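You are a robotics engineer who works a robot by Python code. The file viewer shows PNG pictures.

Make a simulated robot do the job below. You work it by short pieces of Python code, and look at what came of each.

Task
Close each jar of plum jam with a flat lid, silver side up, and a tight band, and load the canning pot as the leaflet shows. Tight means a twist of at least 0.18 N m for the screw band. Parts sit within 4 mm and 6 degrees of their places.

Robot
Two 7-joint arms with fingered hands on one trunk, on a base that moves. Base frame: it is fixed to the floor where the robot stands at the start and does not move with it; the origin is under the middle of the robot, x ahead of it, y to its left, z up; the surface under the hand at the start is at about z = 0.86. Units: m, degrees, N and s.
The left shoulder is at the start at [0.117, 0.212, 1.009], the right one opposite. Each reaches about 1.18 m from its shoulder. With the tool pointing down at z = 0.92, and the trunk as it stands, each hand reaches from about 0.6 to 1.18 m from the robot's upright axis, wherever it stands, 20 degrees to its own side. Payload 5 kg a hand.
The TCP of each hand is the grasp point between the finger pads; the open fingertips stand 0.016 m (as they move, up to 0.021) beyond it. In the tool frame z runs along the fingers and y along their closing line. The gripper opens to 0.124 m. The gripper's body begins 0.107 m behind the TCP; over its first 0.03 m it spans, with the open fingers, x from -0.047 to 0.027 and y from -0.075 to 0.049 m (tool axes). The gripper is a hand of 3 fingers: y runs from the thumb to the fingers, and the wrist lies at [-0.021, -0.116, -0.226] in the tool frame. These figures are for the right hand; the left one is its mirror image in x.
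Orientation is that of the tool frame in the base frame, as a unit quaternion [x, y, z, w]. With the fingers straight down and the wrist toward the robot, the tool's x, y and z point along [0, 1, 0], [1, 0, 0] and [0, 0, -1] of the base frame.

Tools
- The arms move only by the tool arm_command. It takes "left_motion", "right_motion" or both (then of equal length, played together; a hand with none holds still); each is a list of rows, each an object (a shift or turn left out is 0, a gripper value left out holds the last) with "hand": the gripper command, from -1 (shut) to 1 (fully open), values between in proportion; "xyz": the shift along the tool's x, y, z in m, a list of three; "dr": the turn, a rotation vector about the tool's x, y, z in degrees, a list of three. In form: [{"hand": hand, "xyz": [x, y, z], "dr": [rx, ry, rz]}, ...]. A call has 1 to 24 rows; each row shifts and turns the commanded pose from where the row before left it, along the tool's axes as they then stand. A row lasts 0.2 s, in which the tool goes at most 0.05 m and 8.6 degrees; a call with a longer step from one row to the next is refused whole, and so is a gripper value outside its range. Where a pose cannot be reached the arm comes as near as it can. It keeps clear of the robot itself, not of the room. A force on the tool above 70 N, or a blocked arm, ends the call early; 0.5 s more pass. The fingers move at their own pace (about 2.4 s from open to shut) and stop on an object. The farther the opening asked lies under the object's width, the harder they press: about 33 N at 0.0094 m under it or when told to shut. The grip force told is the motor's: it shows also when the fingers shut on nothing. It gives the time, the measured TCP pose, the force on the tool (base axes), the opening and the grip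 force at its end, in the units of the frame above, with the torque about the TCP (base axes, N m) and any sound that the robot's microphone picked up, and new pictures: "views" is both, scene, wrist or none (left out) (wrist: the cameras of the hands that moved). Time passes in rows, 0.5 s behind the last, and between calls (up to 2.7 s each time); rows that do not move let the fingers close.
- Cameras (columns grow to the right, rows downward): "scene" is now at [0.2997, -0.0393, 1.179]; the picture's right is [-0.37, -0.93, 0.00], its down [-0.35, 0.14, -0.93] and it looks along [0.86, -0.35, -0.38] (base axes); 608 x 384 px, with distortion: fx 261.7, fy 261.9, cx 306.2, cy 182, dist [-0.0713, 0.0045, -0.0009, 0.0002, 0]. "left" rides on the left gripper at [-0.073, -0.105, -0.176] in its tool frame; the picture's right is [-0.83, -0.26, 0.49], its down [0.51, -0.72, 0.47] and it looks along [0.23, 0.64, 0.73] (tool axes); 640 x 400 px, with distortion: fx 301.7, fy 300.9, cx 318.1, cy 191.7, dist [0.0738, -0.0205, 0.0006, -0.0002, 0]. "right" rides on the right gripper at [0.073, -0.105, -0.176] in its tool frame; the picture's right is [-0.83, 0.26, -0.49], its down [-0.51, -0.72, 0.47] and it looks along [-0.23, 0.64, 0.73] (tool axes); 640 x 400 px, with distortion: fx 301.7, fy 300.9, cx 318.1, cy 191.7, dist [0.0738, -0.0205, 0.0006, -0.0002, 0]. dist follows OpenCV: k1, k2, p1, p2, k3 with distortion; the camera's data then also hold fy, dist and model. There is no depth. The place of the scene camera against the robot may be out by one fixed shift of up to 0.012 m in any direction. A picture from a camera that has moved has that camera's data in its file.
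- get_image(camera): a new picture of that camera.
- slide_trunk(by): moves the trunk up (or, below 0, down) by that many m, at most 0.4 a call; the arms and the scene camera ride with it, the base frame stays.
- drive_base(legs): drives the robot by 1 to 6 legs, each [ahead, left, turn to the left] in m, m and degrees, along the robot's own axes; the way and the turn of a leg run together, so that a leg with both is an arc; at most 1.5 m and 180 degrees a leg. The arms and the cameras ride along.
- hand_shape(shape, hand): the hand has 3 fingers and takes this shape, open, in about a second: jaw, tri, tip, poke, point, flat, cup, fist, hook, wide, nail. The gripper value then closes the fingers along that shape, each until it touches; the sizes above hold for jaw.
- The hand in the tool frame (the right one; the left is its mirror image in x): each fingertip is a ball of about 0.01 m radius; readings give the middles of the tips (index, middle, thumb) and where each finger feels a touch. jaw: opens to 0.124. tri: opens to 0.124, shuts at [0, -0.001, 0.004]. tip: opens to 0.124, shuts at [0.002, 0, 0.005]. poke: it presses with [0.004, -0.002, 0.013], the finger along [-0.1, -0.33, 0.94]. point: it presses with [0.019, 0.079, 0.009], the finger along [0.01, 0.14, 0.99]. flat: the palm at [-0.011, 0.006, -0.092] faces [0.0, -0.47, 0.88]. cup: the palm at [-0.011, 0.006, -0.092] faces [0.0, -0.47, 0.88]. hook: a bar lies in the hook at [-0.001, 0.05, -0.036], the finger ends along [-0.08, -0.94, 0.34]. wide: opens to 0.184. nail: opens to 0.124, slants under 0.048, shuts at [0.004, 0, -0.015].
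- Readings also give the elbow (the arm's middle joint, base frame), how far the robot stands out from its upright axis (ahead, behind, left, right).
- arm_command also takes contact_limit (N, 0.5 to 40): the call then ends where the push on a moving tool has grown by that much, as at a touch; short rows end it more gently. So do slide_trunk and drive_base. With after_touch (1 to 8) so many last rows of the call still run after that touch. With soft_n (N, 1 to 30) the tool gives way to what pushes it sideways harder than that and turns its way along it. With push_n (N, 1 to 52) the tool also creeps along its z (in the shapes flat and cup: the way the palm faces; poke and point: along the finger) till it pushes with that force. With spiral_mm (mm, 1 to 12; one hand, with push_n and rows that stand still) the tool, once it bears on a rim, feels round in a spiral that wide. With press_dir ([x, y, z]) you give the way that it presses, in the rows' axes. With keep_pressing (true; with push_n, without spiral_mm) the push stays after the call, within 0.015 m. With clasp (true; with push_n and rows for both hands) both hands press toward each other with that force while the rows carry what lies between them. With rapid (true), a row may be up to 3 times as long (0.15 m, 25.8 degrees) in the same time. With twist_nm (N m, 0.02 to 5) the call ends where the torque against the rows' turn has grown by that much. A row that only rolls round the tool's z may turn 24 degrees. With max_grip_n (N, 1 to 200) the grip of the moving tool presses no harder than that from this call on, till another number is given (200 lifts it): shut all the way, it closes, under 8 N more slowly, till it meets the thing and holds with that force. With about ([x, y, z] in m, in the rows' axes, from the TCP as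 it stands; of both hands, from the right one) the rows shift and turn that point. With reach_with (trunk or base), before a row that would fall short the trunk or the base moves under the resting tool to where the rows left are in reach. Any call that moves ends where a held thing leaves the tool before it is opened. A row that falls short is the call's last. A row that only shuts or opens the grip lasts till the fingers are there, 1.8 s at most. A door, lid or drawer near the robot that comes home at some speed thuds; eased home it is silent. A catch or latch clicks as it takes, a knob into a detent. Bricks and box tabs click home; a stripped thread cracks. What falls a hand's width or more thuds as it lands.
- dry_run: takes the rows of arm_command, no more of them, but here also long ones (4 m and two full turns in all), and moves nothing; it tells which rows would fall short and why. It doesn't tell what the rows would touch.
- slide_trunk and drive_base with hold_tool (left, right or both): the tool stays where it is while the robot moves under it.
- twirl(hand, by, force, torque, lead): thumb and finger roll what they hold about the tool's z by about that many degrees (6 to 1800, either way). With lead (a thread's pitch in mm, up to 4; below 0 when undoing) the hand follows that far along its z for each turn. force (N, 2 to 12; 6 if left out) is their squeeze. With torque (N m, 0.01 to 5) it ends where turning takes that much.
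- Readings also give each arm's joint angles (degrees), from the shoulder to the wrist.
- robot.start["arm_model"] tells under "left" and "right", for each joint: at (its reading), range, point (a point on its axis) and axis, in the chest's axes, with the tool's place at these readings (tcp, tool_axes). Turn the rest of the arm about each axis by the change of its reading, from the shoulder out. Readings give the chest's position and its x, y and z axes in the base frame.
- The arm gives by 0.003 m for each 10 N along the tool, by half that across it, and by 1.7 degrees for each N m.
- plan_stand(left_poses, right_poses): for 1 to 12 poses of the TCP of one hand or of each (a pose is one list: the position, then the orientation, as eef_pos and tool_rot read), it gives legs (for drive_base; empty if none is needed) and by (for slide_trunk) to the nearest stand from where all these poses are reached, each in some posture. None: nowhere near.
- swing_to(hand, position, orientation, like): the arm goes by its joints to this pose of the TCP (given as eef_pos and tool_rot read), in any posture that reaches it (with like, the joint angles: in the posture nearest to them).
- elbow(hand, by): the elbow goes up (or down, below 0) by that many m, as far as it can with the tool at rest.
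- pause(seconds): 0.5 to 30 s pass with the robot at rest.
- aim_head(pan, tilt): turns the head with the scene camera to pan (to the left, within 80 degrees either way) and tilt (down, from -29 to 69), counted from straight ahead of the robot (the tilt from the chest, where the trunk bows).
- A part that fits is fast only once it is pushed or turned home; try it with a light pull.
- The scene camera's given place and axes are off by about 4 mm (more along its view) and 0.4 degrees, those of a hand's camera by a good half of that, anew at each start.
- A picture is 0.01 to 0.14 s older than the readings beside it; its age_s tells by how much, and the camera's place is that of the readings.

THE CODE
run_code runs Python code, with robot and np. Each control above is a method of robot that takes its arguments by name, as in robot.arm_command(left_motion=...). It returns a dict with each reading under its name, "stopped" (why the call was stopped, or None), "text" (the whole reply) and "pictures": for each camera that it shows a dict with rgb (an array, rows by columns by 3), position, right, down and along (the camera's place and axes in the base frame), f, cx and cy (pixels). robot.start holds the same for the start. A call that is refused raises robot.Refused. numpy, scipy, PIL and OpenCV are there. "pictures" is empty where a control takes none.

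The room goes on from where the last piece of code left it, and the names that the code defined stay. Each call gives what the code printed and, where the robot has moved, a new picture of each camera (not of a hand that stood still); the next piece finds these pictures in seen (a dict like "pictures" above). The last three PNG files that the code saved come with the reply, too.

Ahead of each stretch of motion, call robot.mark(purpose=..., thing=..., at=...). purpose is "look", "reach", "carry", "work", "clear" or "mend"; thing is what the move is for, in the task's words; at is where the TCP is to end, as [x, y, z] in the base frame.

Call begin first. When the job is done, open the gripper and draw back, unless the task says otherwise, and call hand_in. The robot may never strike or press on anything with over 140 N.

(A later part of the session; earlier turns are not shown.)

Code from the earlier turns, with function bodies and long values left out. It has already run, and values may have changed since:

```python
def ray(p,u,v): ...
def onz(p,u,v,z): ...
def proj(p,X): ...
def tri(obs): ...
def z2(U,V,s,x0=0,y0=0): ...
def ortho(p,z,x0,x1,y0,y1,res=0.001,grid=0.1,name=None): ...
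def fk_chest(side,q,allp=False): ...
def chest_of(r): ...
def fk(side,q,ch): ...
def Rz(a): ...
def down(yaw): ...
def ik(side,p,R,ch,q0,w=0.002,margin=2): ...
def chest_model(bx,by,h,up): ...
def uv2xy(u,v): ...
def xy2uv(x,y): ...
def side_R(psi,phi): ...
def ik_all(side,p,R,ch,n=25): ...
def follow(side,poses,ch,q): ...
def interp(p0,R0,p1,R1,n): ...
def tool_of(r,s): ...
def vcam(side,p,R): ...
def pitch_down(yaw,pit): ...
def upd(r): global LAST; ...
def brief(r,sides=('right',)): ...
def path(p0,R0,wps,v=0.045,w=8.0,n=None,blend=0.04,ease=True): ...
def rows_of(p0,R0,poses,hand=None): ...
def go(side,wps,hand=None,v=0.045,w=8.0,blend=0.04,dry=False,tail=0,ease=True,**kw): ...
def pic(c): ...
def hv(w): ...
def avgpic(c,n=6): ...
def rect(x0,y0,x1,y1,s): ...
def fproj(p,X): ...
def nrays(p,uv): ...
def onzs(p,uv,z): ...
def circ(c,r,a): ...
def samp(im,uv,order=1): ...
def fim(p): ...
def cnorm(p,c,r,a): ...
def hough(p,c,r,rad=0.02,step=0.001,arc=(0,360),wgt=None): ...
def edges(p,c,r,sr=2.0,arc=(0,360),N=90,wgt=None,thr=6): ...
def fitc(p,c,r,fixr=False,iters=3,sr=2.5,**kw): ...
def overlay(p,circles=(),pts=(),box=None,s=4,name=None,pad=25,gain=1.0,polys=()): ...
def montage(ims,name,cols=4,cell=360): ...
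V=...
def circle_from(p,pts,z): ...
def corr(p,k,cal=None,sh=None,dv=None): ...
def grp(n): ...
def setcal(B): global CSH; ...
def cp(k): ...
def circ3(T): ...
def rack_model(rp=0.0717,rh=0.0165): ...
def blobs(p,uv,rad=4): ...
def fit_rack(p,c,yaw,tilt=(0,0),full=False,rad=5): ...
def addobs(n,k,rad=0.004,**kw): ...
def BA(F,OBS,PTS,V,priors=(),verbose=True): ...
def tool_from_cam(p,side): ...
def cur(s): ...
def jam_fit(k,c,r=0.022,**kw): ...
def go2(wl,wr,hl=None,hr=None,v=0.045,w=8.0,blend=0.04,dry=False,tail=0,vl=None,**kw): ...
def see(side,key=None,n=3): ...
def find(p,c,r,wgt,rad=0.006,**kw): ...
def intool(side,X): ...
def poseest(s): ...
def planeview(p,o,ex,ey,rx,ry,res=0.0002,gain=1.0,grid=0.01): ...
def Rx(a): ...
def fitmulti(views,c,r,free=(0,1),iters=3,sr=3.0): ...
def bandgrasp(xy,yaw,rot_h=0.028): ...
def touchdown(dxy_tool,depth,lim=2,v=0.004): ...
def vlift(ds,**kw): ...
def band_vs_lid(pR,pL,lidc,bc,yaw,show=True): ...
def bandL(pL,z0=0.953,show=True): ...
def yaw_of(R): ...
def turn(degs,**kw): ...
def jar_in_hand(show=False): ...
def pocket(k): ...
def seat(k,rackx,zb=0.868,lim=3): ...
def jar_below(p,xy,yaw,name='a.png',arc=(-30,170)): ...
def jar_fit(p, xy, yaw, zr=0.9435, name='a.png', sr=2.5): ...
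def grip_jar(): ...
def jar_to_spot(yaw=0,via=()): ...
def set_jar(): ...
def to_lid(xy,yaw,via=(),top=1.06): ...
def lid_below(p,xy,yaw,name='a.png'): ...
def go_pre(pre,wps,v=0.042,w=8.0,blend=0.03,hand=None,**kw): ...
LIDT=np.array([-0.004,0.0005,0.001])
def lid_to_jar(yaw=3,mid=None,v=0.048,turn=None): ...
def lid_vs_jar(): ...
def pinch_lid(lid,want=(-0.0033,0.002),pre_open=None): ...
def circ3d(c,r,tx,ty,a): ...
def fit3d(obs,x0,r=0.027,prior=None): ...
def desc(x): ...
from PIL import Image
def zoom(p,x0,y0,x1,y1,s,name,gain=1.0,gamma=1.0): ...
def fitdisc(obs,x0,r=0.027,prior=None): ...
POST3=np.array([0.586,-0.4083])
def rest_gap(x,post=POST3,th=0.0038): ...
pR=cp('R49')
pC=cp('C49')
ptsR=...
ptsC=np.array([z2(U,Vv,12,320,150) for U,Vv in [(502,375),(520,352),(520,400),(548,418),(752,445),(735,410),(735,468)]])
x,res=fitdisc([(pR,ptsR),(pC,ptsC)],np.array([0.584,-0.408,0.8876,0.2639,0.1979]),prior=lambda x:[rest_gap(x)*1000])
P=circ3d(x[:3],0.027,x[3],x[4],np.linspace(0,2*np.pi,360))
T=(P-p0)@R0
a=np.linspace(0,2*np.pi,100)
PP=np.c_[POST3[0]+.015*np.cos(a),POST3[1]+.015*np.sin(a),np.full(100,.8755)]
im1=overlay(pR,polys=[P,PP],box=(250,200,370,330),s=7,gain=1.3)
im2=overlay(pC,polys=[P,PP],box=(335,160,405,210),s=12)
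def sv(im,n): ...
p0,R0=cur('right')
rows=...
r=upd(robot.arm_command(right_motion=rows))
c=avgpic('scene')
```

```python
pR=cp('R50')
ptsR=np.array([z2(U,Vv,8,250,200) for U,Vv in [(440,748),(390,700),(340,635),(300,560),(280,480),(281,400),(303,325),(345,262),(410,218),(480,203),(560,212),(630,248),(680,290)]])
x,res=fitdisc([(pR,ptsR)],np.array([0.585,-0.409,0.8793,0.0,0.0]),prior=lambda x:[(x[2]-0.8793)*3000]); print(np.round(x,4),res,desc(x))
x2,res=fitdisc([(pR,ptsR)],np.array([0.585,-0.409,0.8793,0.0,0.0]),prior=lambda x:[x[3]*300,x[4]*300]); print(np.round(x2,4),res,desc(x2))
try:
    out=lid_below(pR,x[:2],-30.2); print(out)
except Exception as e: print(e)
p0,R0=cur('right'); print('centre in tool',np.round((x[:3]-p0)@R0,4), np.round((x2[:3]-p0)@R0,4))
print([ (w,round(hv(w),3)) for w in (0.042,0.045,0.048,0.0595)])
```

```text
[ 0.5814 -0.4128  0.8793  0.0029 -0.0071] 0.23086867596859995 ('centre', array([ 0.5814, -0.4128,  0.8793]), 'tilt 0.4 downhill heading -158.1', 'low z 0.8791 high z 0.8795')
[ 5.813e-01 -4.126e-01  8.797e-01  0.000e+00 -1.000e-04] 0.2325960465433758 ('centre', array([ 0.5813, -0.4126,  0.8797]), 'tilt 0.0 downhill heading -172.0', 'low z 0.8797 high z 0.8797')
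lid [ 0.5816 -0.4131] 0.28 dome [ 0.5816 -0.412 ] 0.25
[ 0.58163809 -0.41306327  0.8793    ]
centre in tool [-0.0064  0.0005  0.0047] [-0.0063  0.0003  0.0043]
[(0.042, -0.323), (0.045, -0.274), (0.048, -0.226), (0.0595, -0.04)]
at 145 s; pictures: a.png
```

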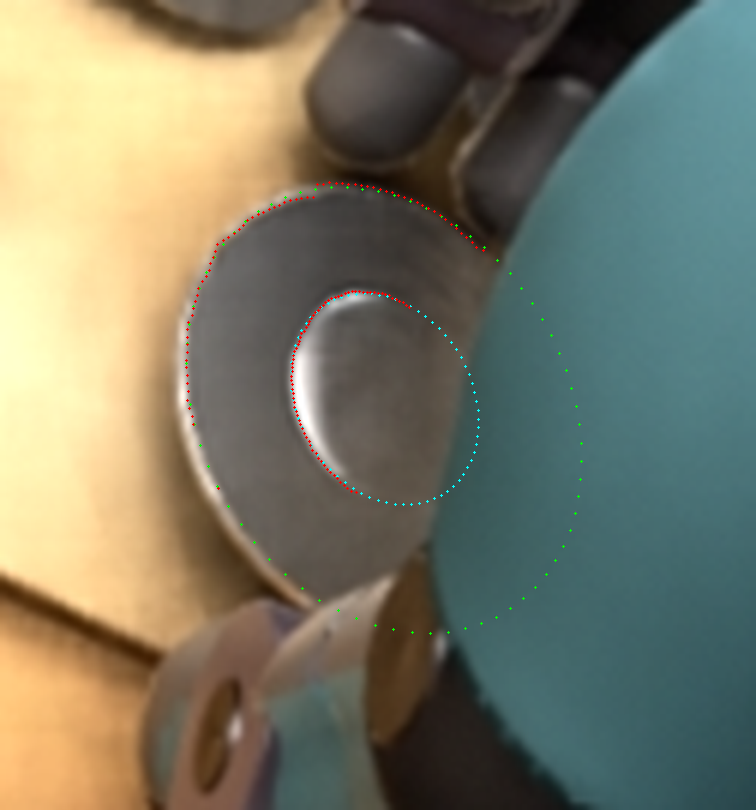

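```python
p0,R0=cur('right')
lidc=np.array([0.5815,-0.4129,0.8793])
robot.mark(purpose='reach',thing='flat lid',at=[0.5835,-0.4097,0.8815])
rows=[{'xyz':[-0.0027,0.0006,0.0005],'dr':[1.8,0,0]},{'xyz':[0,0,0.001]},{'xyz':[0,0,0.001]},{'xyz':[0,0,0.0007]},{'xyz':[0,0,0.0005]},{'xyz':[0,0,0.0]}]
r=upd(robot.arm_command(right_motion=rows,contact_limit=1.5)); brief(r)
p=see('right','R51'); p0,R0=cur('right'); print(p0,np.round((lidc-p0)@R0,4))
print(lid_below(p,lidc[:2],-30.2))
```

```text
t 146.1 stopped: stopped in row 5 (right hand): the force on the tool changed by as much as was asked; the commanded pose now lies on the row's line, as far along as the tool got
  right [ 0.5828 -0.4086  0.881 ] yaw -30.7 tilt 1.3 F [-0.8, -0.4, -0.3] T [-0.04, -0.01, 0.01] w 0.0591 gf 0.0
     tips [[0.0079, 0.0389, 0.005], [-0.0156, 0.0396, 0.0041], [0.0005, -0.0406, 0.0032]] q [127.9, 84.5, -104.0, 135.6, -134.4, 80.4, -92.5] elb [0.1685, -0.6856, 1.1586]
  | left_touch: [[-0.0086, 0.0264, 0.0055], [0.0158, 0.0272, 0.0034], [-0.0001, -0.0309, 0.0031]]
  | right_touch: [[0.0127, 0.0415, 0.0162], -, -]
  | right joints allow a turn about the tool's z of: [290.0, -50.0]
  | stopped in row 5 (right hand): the force on the tool changed by as much as was asked; the commanded pose now lies on the row's line, as far along as the tool got
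[ 0.58267395 -0.40872476  0.8813949 ] [-0.0042  0.0011  0.0021]
lid [ 0.5803 -0.4111] 0.37 dome [ 0.5814 -0.4112] 0.26
[ 0.58030305 -0.41109272  0.8793    ]
at 146 s; pictures: scene, a.png
```

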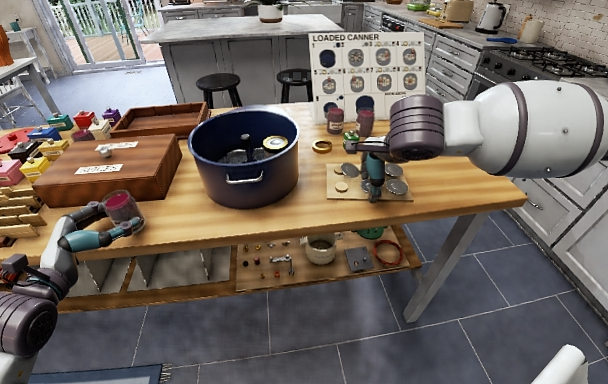

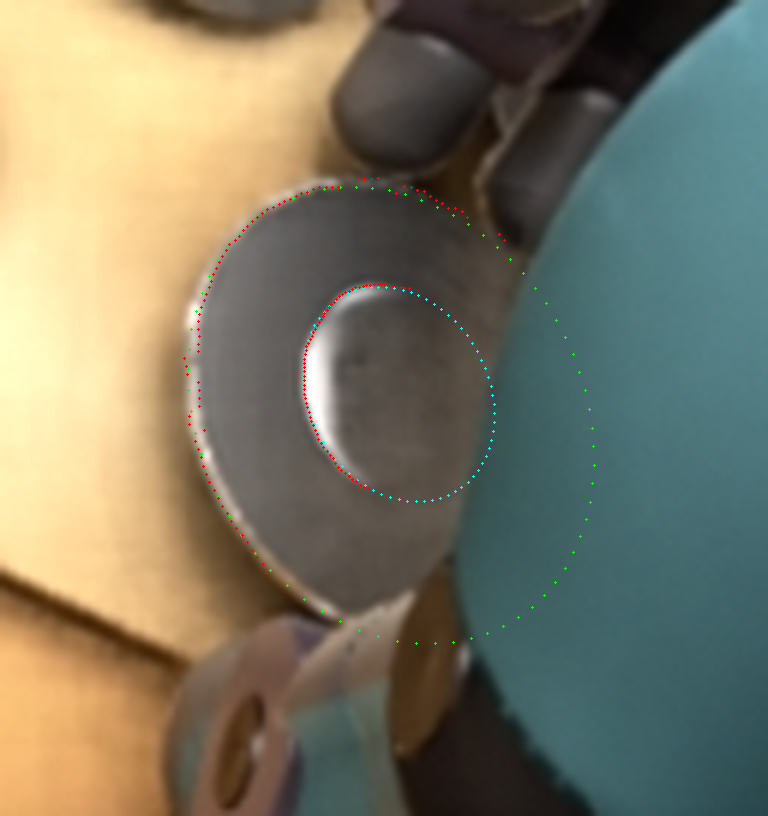

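```python
rows=[{'hand':hv(0.048),'xyz':[0,0,-0.0002]},{'xyz':[0,0,0]},{'xyz':[0,0,0]},{'xyz':[0,0,0]}]
r=upd(robot.arm_command(right_motion=rows,max_grip_n=2)); brief(r)
p=see('right','R52'); zoom(V['R52'],250,200,370,330,8,'a.png',1.2,0.75)
print(cur('right')[0])
```

```text
t 147.7 stopped: None
  right [ 0.583  -0.4086  0.8813] yaw -30.7 tilt 1.4 F [0.5, 0.3, 1.2] T [-0.02, -0.07, -0.01] w 0.0494 gf 2.0
     tips [[0.0084, 0.035, 0.005], [-0.0157, 0.0355, 0.0044], [-0.0001, -0.0349, 0.0049]] q [128.0, 84.5, -104.0, 135.6, -134.4, 80.4, -92.5] elb [0.1685, -0.6856, 1.1586]
  | left_mean force: [-0.02, 0.06, -0.1]
  | left_touch: [[-0.0083, 0.0269, 0.005], [0.0154, 0.0269, 0.0045], [-0.0002, -0.0309, 0.0028]]
  | right_mean force: [-0.04, -0.06, 1.17]
  | right_touch: [[0.0101, 0.0336, 0.0128], [-0.0121, 0.0274, 0.0041], [0.0, -0.0252, 0.0032]]
  | right joints allow a turn about the tool's z of: [290.0, -50.0]
[ 0.58284572 -0.40875682  0.88167213]
at 148 s; pictures: scene, right, a.png
```

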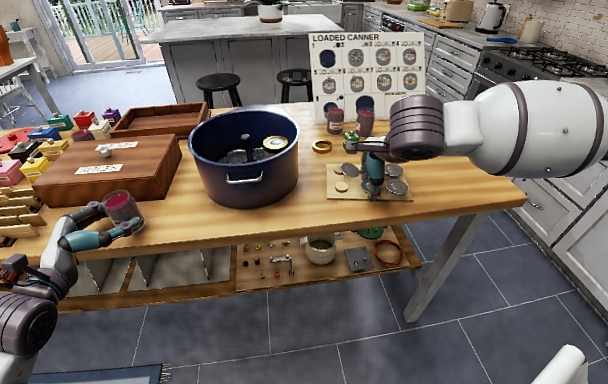

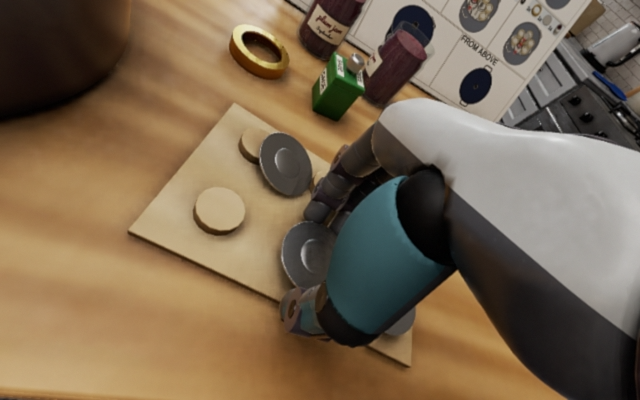

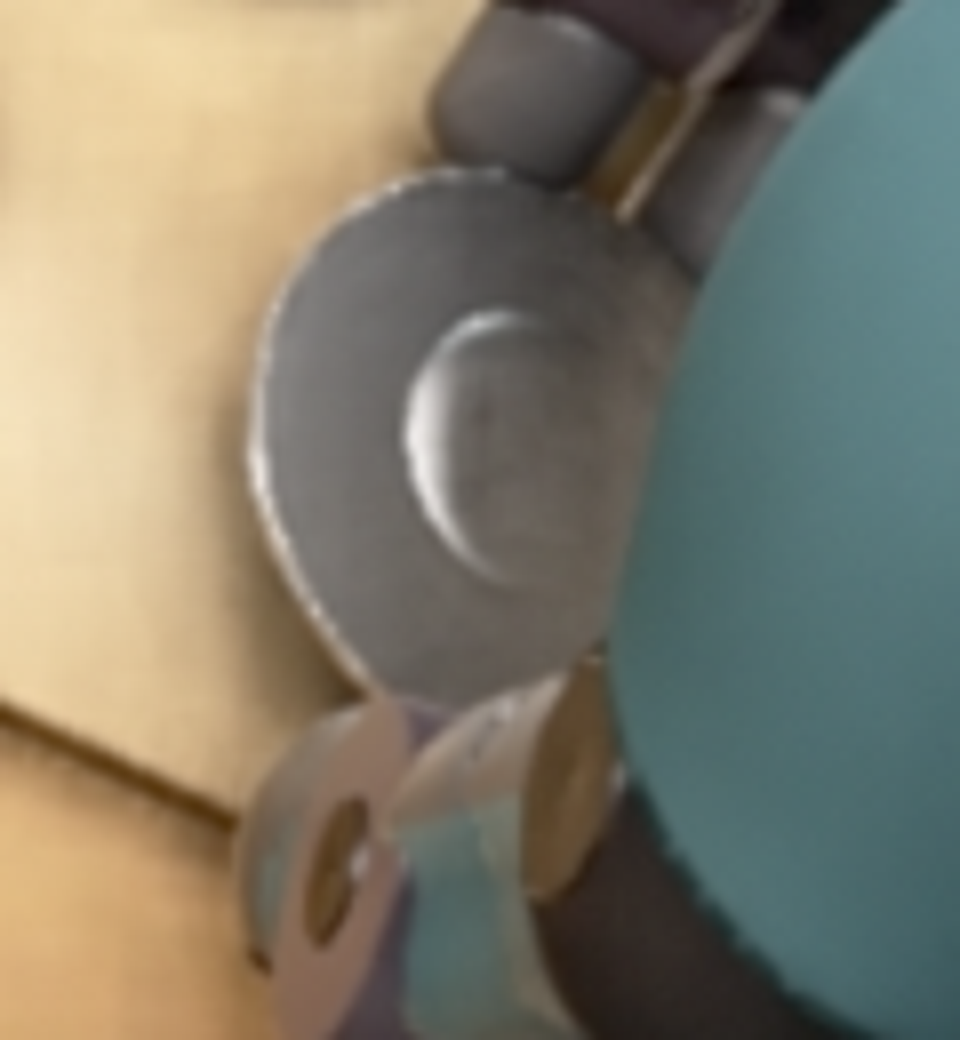

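```python
p0,R0=cur('right')
robot.mark(purpose='carry',thing='flat lid',at=[0.7425,0.134,0.965])
r=vlift([0.0015,0.003,0.005,0.008]); brief(r)
p=see('right','R53'); zoom(V['R53'],250,200,370,330,8,'a.png',1.2,0.75)
print(cur('right')[0])
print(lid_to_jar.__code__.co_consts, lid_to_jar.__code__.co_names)
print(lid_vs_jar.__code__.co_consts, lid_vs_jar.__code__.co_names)
print(LIDT)
```

```text
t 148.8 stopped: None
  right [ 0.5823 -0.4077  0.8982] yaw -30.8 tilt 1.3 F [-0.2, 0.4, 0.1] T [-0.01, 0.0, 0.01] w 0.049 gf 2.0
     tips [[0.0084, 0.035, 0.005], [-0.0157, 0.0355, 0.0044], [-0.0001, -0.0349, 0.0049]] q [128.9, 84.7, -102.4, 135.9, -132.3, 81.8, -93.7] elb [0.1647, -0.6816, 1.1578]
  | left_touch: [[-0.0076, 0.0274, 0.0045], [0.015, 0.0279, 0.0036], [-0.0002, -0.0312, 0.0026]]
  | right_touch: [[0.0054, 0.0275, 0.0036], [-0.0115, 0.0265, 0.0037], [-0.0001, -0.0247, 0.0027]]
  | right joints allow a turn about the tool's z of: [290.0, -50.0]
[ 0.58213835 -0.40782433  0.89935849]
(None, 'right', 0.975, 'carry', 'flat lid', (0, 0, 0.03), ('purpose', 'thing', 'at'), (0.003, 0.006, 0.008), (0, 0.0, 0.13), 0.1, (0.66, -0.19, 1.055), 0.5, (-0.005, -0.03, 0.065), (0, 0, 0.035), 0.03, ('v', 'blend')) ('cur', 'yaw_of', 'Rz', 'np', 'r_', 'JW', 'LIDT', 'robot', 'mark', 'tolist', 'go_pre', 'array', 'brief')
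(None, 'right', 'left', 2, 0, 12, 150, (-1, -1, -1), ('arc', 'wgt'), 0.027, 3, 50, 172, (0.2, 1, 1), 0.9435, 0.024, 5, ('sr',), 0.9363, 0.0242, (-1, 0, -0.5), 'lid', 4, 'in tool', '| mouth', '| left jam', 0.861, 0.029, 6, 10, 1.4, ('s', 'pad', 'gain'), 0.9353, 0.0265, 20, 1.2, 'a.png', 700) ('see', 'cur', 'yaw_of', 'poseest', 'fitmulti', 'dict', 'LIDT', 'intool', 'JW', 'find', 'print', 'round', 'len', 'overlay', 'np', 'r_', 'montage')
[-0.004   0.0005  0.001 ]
at 149 s; pictures: scene, right, a.png
```

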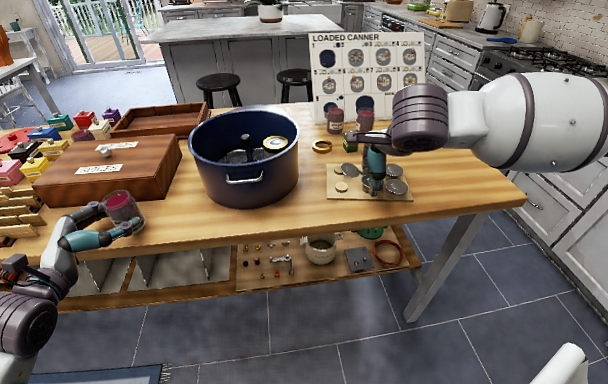

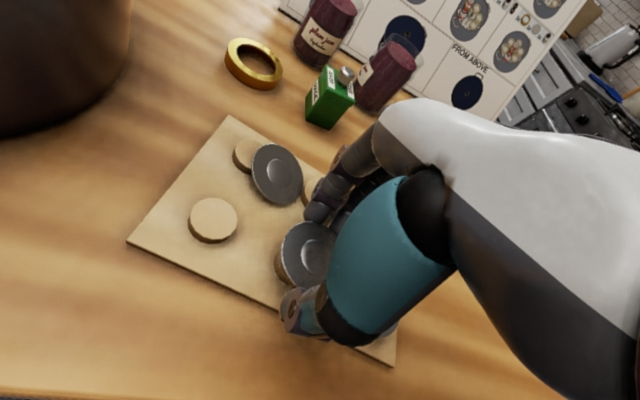

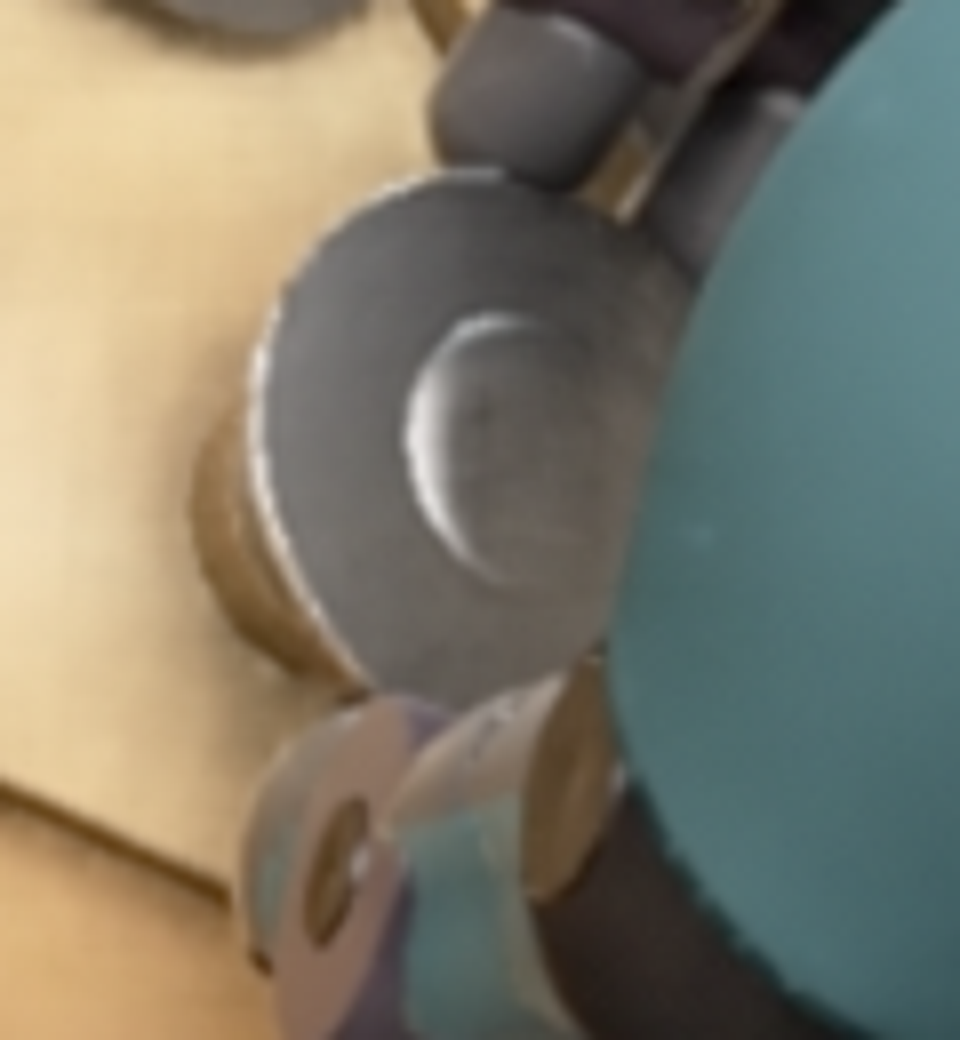

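```python
LIDT=np.array([-0.0034,0.0015,0.002])
lid_to_jar()
out=lid_vs_jar(); print(out)
```

```text
19 rows
t 153.0 stopped: None
  right [0.7379 0.1336 0.9767] yaw 3.3 tilt 1.1 F [-0.1, -0.5, 0.0] T [-0.04, 0.04, 0.02] w 0.0491 gf 2.5
     tips [[0.0079, 0.0339, 0.0049], [-0.0148, 0.0337, 0.0048], [-0.0001, -0.0349, 0.0049]] q [131.1, 18.5, -94.7, 104.3, -120.6, 82.2, -94.2] elb [0.5439, -0.3298, 1.2241]
  | left_touch: [[-0.0082, 0.0271, 0.0051], [0.0159, 0.0266, 0.0044], [-0.0001, -0.0304, 0.0037]]
  | right_touch: [[0.005, 0.0267, 0.0036], [-0.0118, 0.0267, 0.0034], [-0.0011, -0.0252, 0.0027]]
  | right joints allow a turn about the tool's z of: [310.0, -60.0]
lid [0.7391 0.1312 0.9756] 0.25 in tool [-0.0031  0.0005  0.002 ] | mouth [0.7409 0.1283 0.9439] 0.12 82 | left jam [0.7403 0.1283 0.9363] 0.27
(array([0.73914372, 0.1312347 , 0.97556447]), array([0.74085349, 0.12830298, 0.94390737]))
at 153 s; pictures: scene, right, a.png
```

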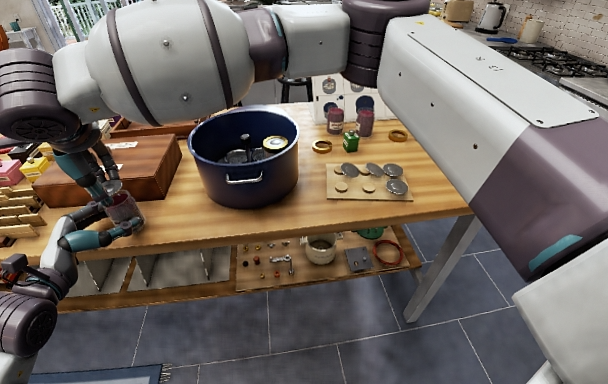

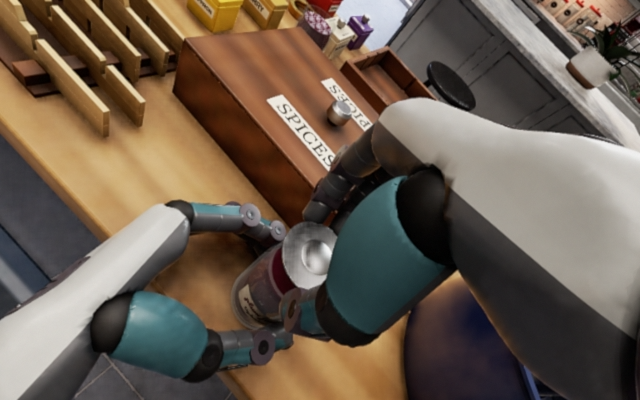

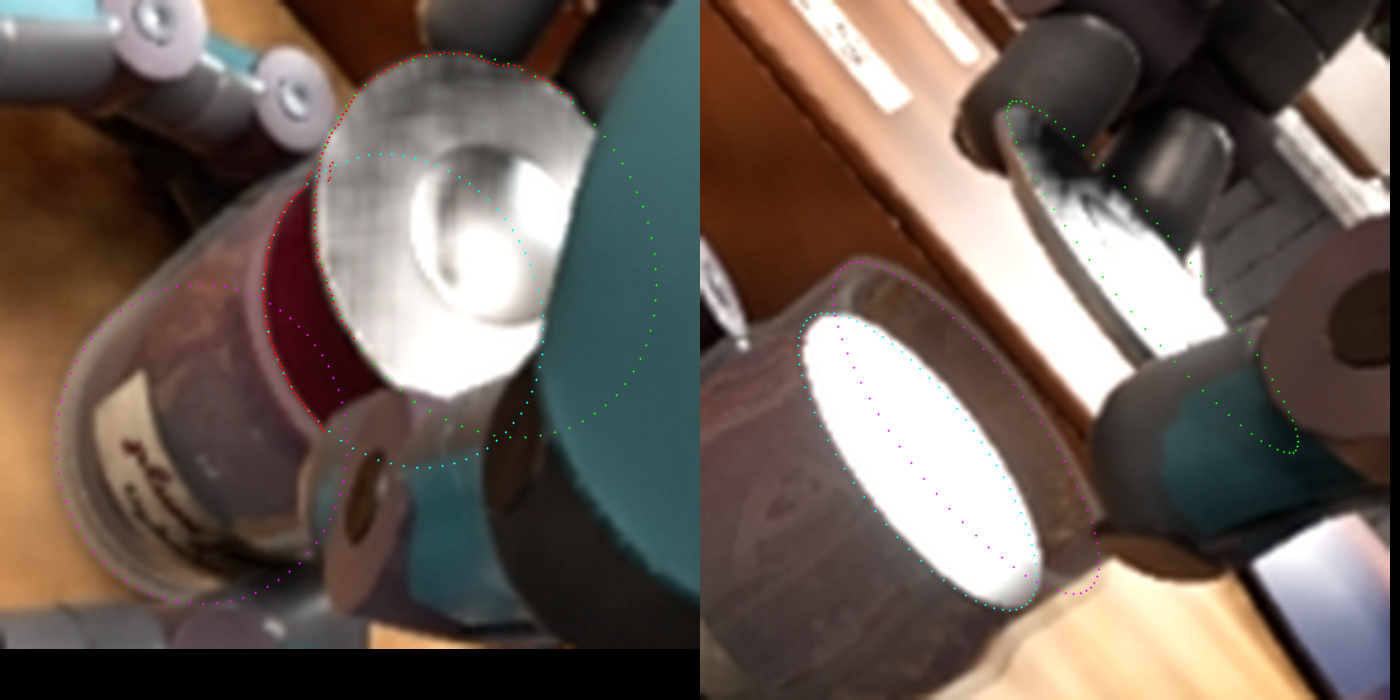

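```python
def lid_down(lid,mouth,ztop=0.9452):
    p0,R0=cur('right'); d=np.r_[mouth[:2]-lid[:2],0]; dz=lid[2]-ztop
    robot.mark(purpose='carry',thing='flat lid',at=(p0+d-[0,0,dz]).tolist())
    steps=[d*0.6-[0,0,0.004],d*0.4-[0,0,0.005]]
    rest=dz-0.009-0.003; n=int(np.ceil(rest/0.005))
    steps+=[np.array([0,0,-rest/n])]*n+[np.array([0,0,-0.002]),np.array([0,0,-0.001])]
    rows=[{'xyz':(R0.T@s).tolist()} for s in steps]
    r=upd(robot.arm_command(right_motion=rows,contact_limit=2)); brief(r); return r
lid,mouth=out
mouth=np.array([0.7406,0.1283,0.9439])
r=lid_down(lid-[0,0,0.0006],mouth)
pR=see('right','R54'); pL=see('left','L54')
def lid_on(pR,pL,name='a.png'):
    yaw=yaw_of(cur('right')[1]); c0=poseest('right')[0]+poseest('right')[1]@LIDT
    f=fitmulti([(pR,dict(arc=(yaw+12,yaw+150),wgt=(-1,-1,-1)))],c0,0.027)
    return f
print(cur('right')[0]+cur('right')[1]@LIDT)
c0=cur('right')[0]+cur('right')[1]@LIDT
sv(montage([overlay(pR,circles=[(c0,0.027)],s=6,pad=20,gain=1.2),overlay(pL,circles=[(c0,0.027),(np.r_[mouth[:2],0.9363],0.0242),(np.r_[mouth[:2],0.9435],0.0265)],s=6,pad=20)],'a.png',2,700) or Image.open('a.png'),'a.png')
```

```text
t 155.1 stopped: stopped in row 8 (right hand): the force on the tool changed by as much as was asked; the commanded pose now lies on the row's line, as far along as the tool got
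  right [0.7378 0.13   0.9523] yaw 3.3 tilt 1.2 F [-0.9, 0.2, -0.4] T [-0.03, 0.03, -0.01] w 0.0478 gf 2.0
     tips [[0.0079, 0.0339, 0.0049], [-0.0148, 0.0337, 0.0048], [-0.0001, -0.0349, 0.0049]] q [129.6, 18.9, -95.8, 104.7, -122.7, 81.2, -93.4] elb [0.5504, -0.3329, 1.2097]
  | left_touch: [[-0.0079, 0.0267, 0.0049], [0.0159, 0.0265, 0.0036], [-0.0001, -0.0313, 0.0042]]
  | right_touch: [[0.0059, 0.0258, 0.0047], [-0.0116, 0.026, 0.0046], [0.0003, -0.0257, 0.0052]]
  | right joints allow a turn about the tool's z of: [310.0, -60.0]
  | stopped in row 8 (right hand): the force on the tool changed by as much as was asked; the commanded pose now lies on the row's line, as far along as the tool got
[0.74105485 0.12716479 0.9509251 ]
at 155 s; pictures: scene, right, a.png
```

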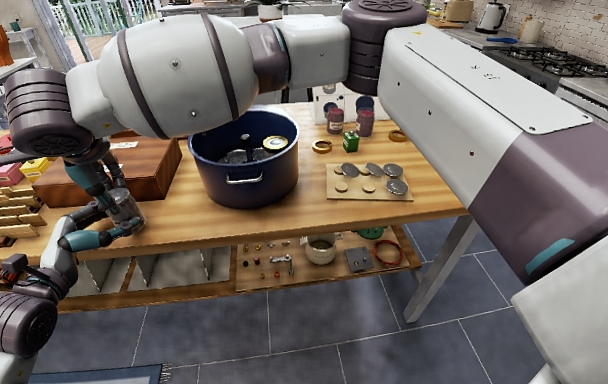

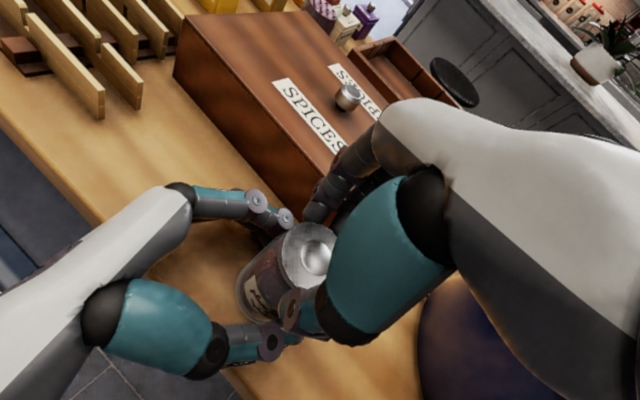

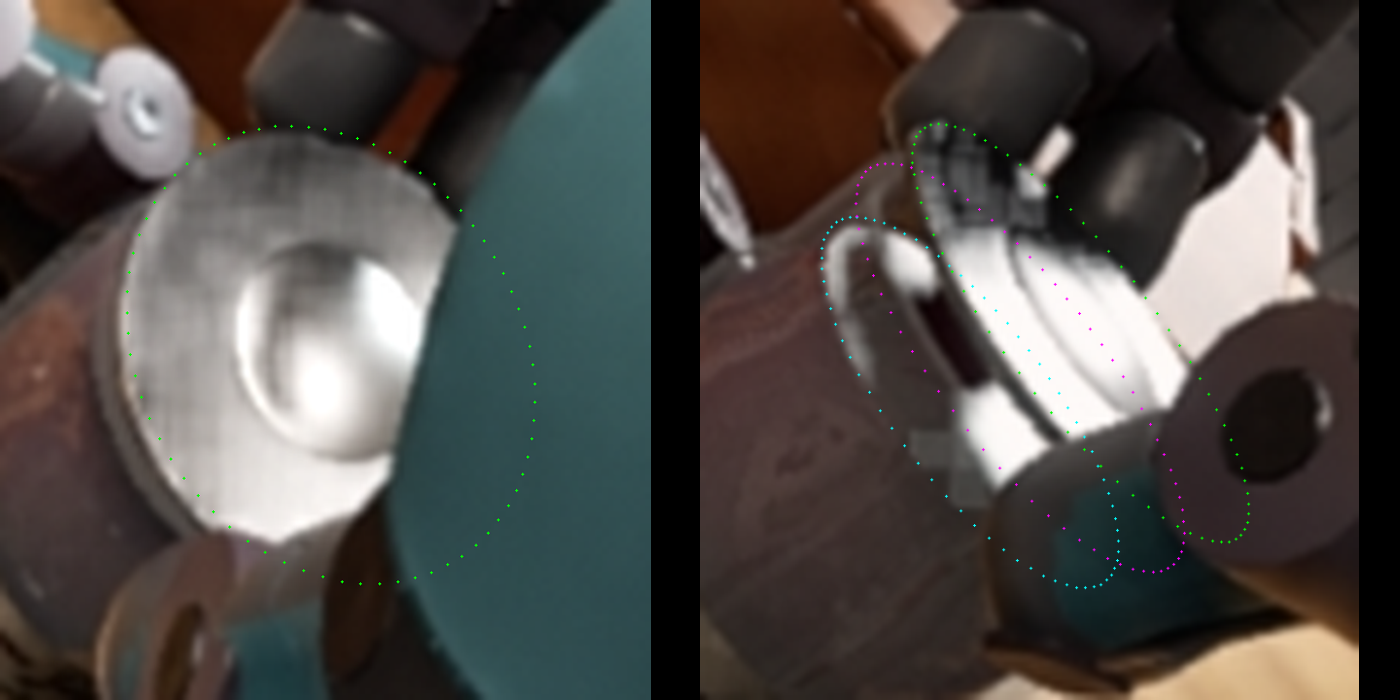

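```python
def lid2(pR,pL,c0):
    yaw=yaw_of(cur('right')[1])
    f=fitmulti([(pR,dict(arc=(yaw+12,yaw+150),wgt=(-1,-1,-1))),(pL,dict(arc=(60,170),wgt=(-1,-1,-1)))],c0,0.027,free=(0,1,2))
    return f
try:
    print(lid2(pR,pL,c0))
except Exception as e: print('err',e)
print(fitmulti([(pR,dict(arc=(15,150),wgt=(-1,-1,-1)))],c0-[0,0,0.001],0.027))
for z in (0.9363,):
    f=find(pL,np.r_[mouth[:2],z],0.0242,(-1,-1,-1)); print(f[:2] if isinstance(f,tuple) else f)
zoom(V['L54'],180,60,400,260,5,'a.png',1.0,0.8)
print(fproj(pL,c0[None]))
```

```text
4.58771956],
       [282.0989828 , 245.57739811],
       [281.81584585, 246.53668558],
       [281.43317112, 247.50010856],
       [281.32378861, 248.51215424],
       [281.24069967, 249.53516775],
       [281.18414631, 250.56836399],
       [281.15434715, 251.61093805],
       [281.15149663, 252.66206593],
       [281.17576427, 253.72090526],
       [281.22729393, 254.78659605],
       [281.3062031 , 255.85826161],
       [281.41258227, 256.93500939],
       [281.5464943 , 258.01593196],
       [281.58457213, 259.12003329],
       [281.65126633, 260.23244871],
       [281.62446972, 261.37802133],
       [281.74956747, 262.50685362],
       [282.1456084 , 263.57736826],
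       [282.32745646, 264.70963309],
       [282.77695734, 265.77009635],
       [283.25192396, 266.82130636],
       [283.6345843 , 267.90535882],
       [284.16030425, 268.93811918],
       [284.59504051, 270.00733866],
       [285.05586846, 271.06903619],
       [285.65531377, 272.06847681],
       [286.1660212 , 273.10954966],
       [286.5914394 , 274.19910043],
       [287.15301906, 275.2208357 ],
       [287.6313551 , 276.29413312],
       [288.34809709, 277.22605106],
       [289.08488139, 278.13869148]]), array([[355.11852762, 176.49387479],
       [354.78946556, 176.59293613],
       [354.42182293, 176.59702362],
       [354.04854605, 176.62917873],
       [353.67093209, 176.69154044],
       [353.29084967, 176.78595077],
       [352.91066743, 176.91379221],
       [352.61841243, 177.1672386 ],
       [352.3444928 , 177.44222131],
       [352.09002592, 177.73731816],
       [351.85575305, 178.05102259],
       [351.64204186, 178.38185975],
       [351.44892765, 178.72848219],
       [351.27617973, 179.08973499],
       [351.12337785, 179.4646882 ],
       [351.10923895, 179.8901082 ],
       [351.11742593, 180.31580789],
       [351.14616654, 180.74240074],
       [351.31731903, 181.1907409 ],
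       [351.63179967, 181.64621513],
       [351.96469791, 182.08610492],
       [352.18911539, 182.50769174],
       [352.30314383, 182.9263824 ],
       [352.4310548 , 183.35294214],
       [352.44779318, 183.79462029],
       [352.35391358, 184.26255779],
       [352.39904858, 184.73971681],
       [352.45848164, 185.2325377 ],
       [352.53231294, 185.74087114],
       [352.62063277, 186.26455696],
       [352.60098887, 186.82813715],
       [352.84104988, 187.35728974],
       [353.09476156, 187.89651821],
       [353.24119373, 188.47761553],
       [353.4024079 , 189.07320998],
       [353.5784377 , 189.6830639 ],
       [353.65005936, 190.34441514],
       [353.85634801, 190.98379768],
       [354.19559393, 191.5956364 ],
       [354.43100424, 192.2599244 ],
       [354.5642663 , 192.98119809],
       [354.59704426, 193.76356784],
       [354.87848992, 194.46985569],
       [355.28989132, 195.13958948],
       [355.6000642 , 195.86778755],
       [356.03894191, 196.55624586],
       [356.4911648 , 197.25306904],
       [356.73047345, 198.06453646],
       [357.09763311, 198.83397447],
       [357.4788889 , 199.61307835],
       [357.87410064, 200.40143654],
       [358.28311579, 201.19862607],
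       [358.70576943, 202.00421279],
       [359.25179309, 202.75821142],
       [359.59127032, 203.63878689],
       [360.05372559, 204.4668526 ],
       [360.52903539, 205.30147281],
       [360.90911734, 206.20534589],
       [361.40995096, 207.05246837],
       [361.92291998, 207.90464366],
       [362.44776125, 208.76136118],
       [362.98419972, 209.62210242],
       [363.53194859, 210.48634142],
       [364.09070946, 211.35354529],
       [364.55585044, 212.29203612],
       [365.24001705, 213.09468458],
       [365.6232839 , 214.10825543],
       [366.32670457, 214.91224182],
       [366.93616768, 215.78680057],
       [367.55462444, 216.66100427],
       [368.18170284, 217.53428817],
       [368.81702154, 218.40608527],
       [369.35994534, 219.35049929],
       [370.11081028, 220.14294387],
       [370.76847465, 221.0068662 ],
       [371.33410361, 221.94377221],
       [372.00514225, 222.80028356],
       [372.68196619, 223.65189426],
       [373.46117898, 224.41924608],
       [374.14770942, 225.25868986],
       [374.74277921, 226.17170767],
       [375.34299964, 227.07895192],
       [376.04270988, 227.898366  ],
       [376.83971129, 228.62737074],
       [377.54458916, 229.42913576],
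       [378.34461287, 230.13806175],
       [379.14510491, 230.83581401],
       [380.67920246, 230.84233534]])], 0.2460724330655444)
(array([0.74011282, 0.12724282, 0.9499251 , 0.027     ]), [array([[319.2522068 , 223.54430539],
       [318.36344998, 223.49735422],
       [317.4830816 , 223.47489328],
       [316.64599798, 223.35652591],
       [315.8439529 , 223.139638  ],
       [315.09641644, 222.70017208],
       [314.31029391, 222.40171047],
       [313.53874238, 222.00049349],
       [312.75382292, 221.61895821],
       [311.9251617 , 221.50588229],
       [311.09674622, 221.41525746],
       [310.26050251, 221.47195682],
       [309.4374096 , 221.42690858],
       [308.61602018, 221.40468722],
       [307.79493869, 221.28044177],
       [306.97484608, 221.3043733 ],
       [306.15787376, 221.35161123],
       [305.344519  , 221.42226372],
       [304.53528397, 221.51642799],
       [303.73067568, 221.63418987],
       [302.93120573, 221.77562335],
       [302.13739014, 221.94079011],
       [301.34974909, 222.12973903],
       [300.53409987, 222.22242062],
       [299.75669139, 222.46015631],
       [298.9870525 , 222.72186162],
       [298.31720522, 223.24019079],
       [297.6213785 , 223.66164159],
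       [296.99507588, 224.21673265],
       [296.44941241, 224.899836  ],
       [295.69486845, 225.15649458],
       [294.88047754, 225.33220654],
       [294.1305735 , 225.64461178],
       [293.59667211, 226.29440365],
       [293.23541375, 227.15997373],
       [292.75898602, 227.83151038],
       [292.38787061, 228.61114236],
       [291.79945948, 229.11618862],
       [290.79523843, 229.18820702],
       [289.95392207, 229.48518028],
       [289.20249347, 229.90576999],
       [288.45620363, 230.35933741],
       [287.61955951, 230.76672398],
       [286.98357343, 231.365921  ],
       [286.46226802, 232.0653133 ],
       [286.27023105, 232.99518881],
       [286.109786  , 233.92600563],
       [285.76509988, 234.72993351],
       [285.33393095, 235.48617783],
       [284.92239905, 236.26111842],
       [284.41805246, 237.00067425],
       [283.93117447, 237.76472751],
       [283.57836422, 238.59981826],
       [283.36427948, 239.49540866],
       [283.17456942, 240.40064552],
       [282.77044188, 241.2411915 ],
       [282.507291  , 242.13726254],
       [282.38843398, 243.07822248],
       [282.29448236, 244.02660203],
       [282.22546994, 244.98182258],
       [282.05807188, 245.92305791],
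       [281.66697704, 246.8426181 ],
       [281.42279352, 247.80048108],
       [281.32726032, 248.78608787],
       [281.25676763, 249.78177044],
       [281.21153019, 250.78679337],
       [281.19174128, 251.80040369],
       [281.19757198, 252.82183142],
       [281.22917056, 253.85029025],
       [281.16194921, 254.89344967],
       [281.24567873, 255.93660138],
       [281.47970077, 256.969761  ],
       [281.61537554, 258.01818099],
       [281.65388719, 259.08997427],
       [281.59680186, 260.19305518],
       [281.56825124, 261.30882437],
       [281.81165851, 262.37784751],
       [282.08136298, 263.44606737],
       [282.3772502 , 264.51258193],
       [282.69917853, 265.57648342],
       [283.16529651, 266.59653634],
       [283.53781465, 267.64976297],
       [284.05206855, 268.65195258],
       [284.47404581, 269.69095644],
       [284.80669207, 270.77379545],
       [285.39210785, 271.74663836],
       [285.99925039, 272.7053719 ],
       [286.40680059, 273.76645135],
       [286.94946367, 274.76063477],
       [287.40751464, 275.80673394]])], 0.2532773862211115)
(array([0.73975634, 0.12788956, 0.9363    ]), np.float64(0.024030496302536203))
[[381.2701875  210.66156211]]
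at 155 s; pictures: a.png
```

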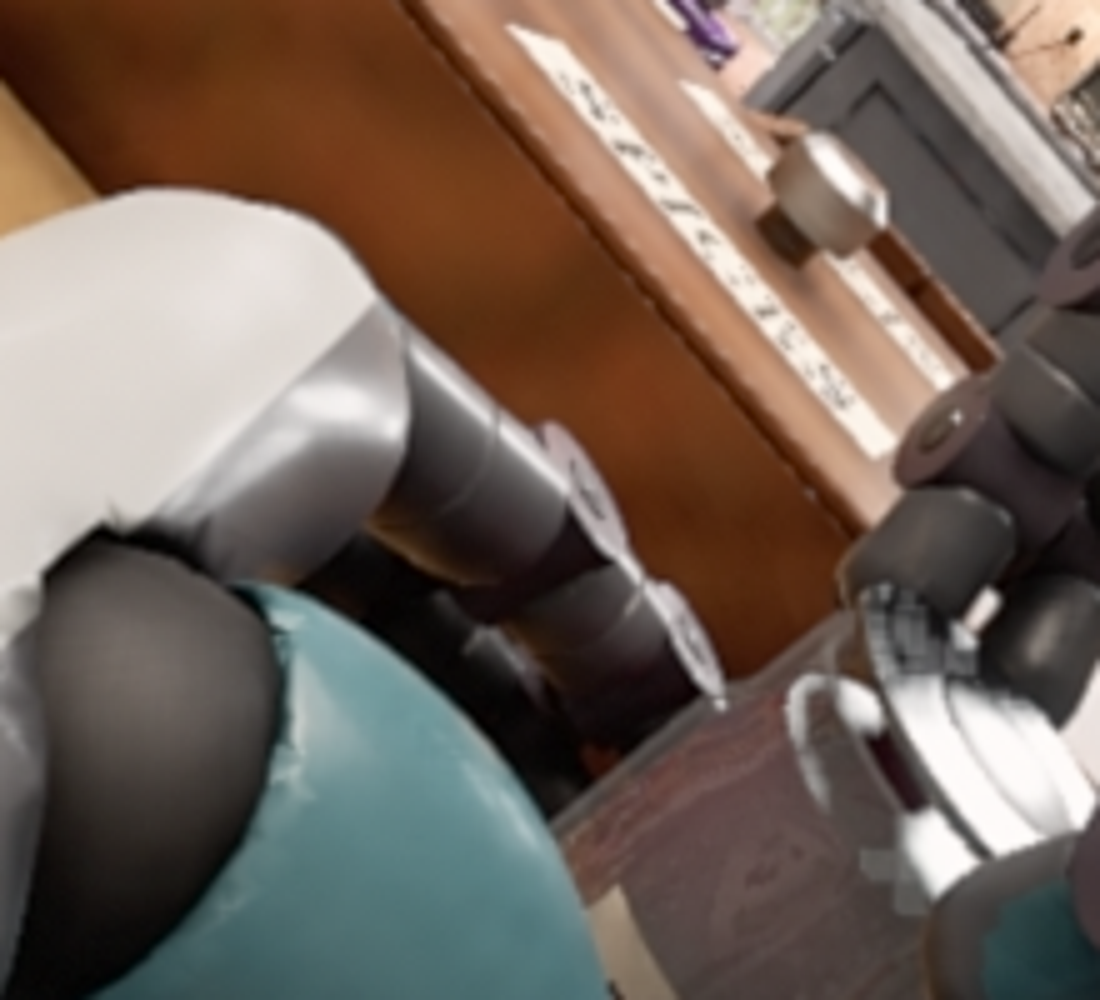

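```python
p0,R0=cur('right')
steps=[np.array([0.0001,0.0005,-0.0015]),np.array([0,0.0003,-0.0015]),np.array([0,0,-0.0013])]
r=upd(robot.arm_command(right_motion=[{'xyz':(R0.T@s).tolist()} for s in steps],contact_limit=5)); brief(r)
robot.mark(purpose='clear',thing='flat lid',at=(p0+[0,0,0.03]).tolist())
r=upd(robot.arm_command(right_motion=[{'hand':hv(0.068),'xyz':[0,0,0]}])); brief(r)
pR=see('right','R55'); pL=see('left','L55')
def lid_check(pR,pL,jc,name='a.png'):
    yaw=yaw_of(cur('right')[1])
    f=fitmulti([(pR,dict(arc=(yaw+12,yaw+150),wgt=(-1,-1,-1)))],np.r_[jc[:2],0.9455],0.027)
    j=find(pL,np.r_[jc[:2],0.9363],0.0242,(-1,-1,-1))
    print('lid',np.round(f[0],4),round(f[2],2),'jam',np.round(j[0],4))
    c=f[0][:3]
    montage([overlay(pR,circles=[(c,0.027)],s=6,pad=20,gain=1.2),overlay(pL,circles=[(c,0.027)],s=6,pad=25)],name,2,700)
    return c
lidc=lid_check(pR,pL,mouth)
```

```text
t 156.2 stopped: None
  right [0.7389 0.1305 0.9498] yaw 3.3 tilt 1.2 F [-0.7, 0.2, 1.1] T [0.01, -0.04, -0.02] w 0.0483 gf 0.6
     tips [[0.0079, 0.0339, 0.0049], [-0.0157, 0.0329, 0.0046], [-0.0002, -0.036, 0.0039]] q [129.3, 18.8, -96.0, 104.5, -122.9, 81.0, -93.3] elb [0.5482, -0.3318, 1.212]
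  | left_touch: [[-0.0075, 0.0263, 0.0046], [0.0163, 0.0271, 0.0039], [-0.0005, -0.0313, 0.0034]]
  | right_touch: [[0.0058, 0.0255, 0.0044], -, [-0.0016, -0.027, 0.0044]]
  | right joints allow a turn about the tool's z of: [310.0, -60.0]
t 157.6 stopped: None
  right [0.7394 0.1303 0.9496] yaw 3.3 tilt 1.2 F [0.9, -1.0, -0.1] T [-0.02, 0.01, -0.02] w 0.0662 gf 0.1
     tips [[0.0083, 0.043, 0.0049], [-0.0168, 0.0445, 0.0053], [0.0002, -0.0449, 0.0039]] q [129.3, 18.8, -96.0, 104.5, -123.0, 81.0, -93.3] elb [0.5482, -0.3318, 1.212]
  | left_mean force: [0.46, -0.46, 0.09]
  | left_touch: [[-0.0088, 0.0269, 0.0053], [0.0148, 0.0275, 0.004], [-0.0002, -0.0312, 0.0036]]
  | right_mean force: [-0.22, 0.08, 0.07]
  | right joints allow a turn about the tool's z of: [310.0, -60.0]
lid [0.7401 0.1263 0.9455 0.027 ] 0.26 jam [0.7397 0.1283 0.9363]
at 158 s; pictures: scene, right, a.png
```

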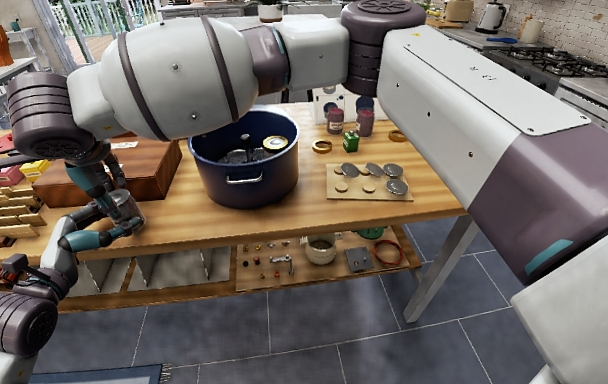

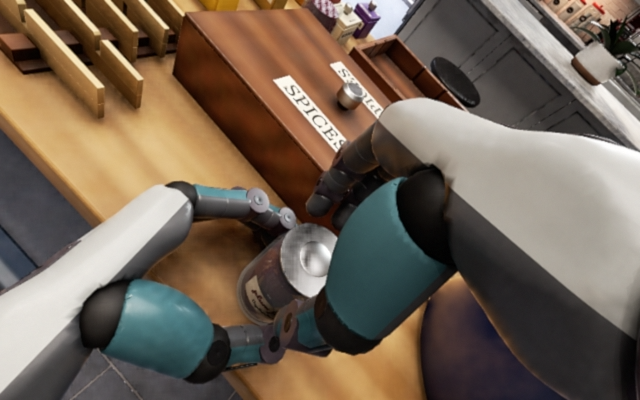

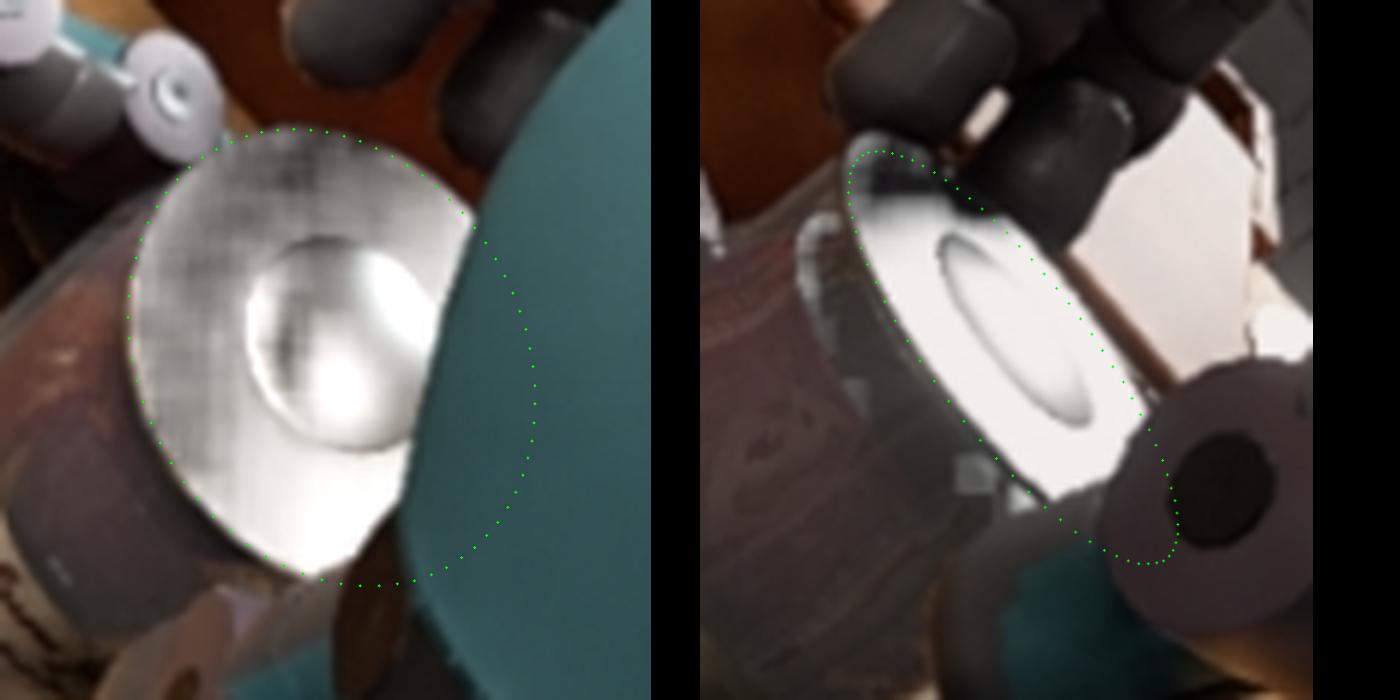

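```python
ims=[]
for k in ['L25','L26','L27','L55']:
    p=V[k]; im=np.clip(p.get('f32',p['rgb']).astype(np.float32),0,255)[160:280,320:440]
    im=255*(np.clip(im/255,0,1))**0.8
    ims.append(np.array(Image.fromarray(im.astype(np.uint8)).resize((720,720),Image.BICUBIC)))
Image.fromarray(np.vstack([np.hstack(ims[:2]),np.hstack(ims[2:])])).save('a.png')
```

```text
at 158 s; pictures: a.png
```

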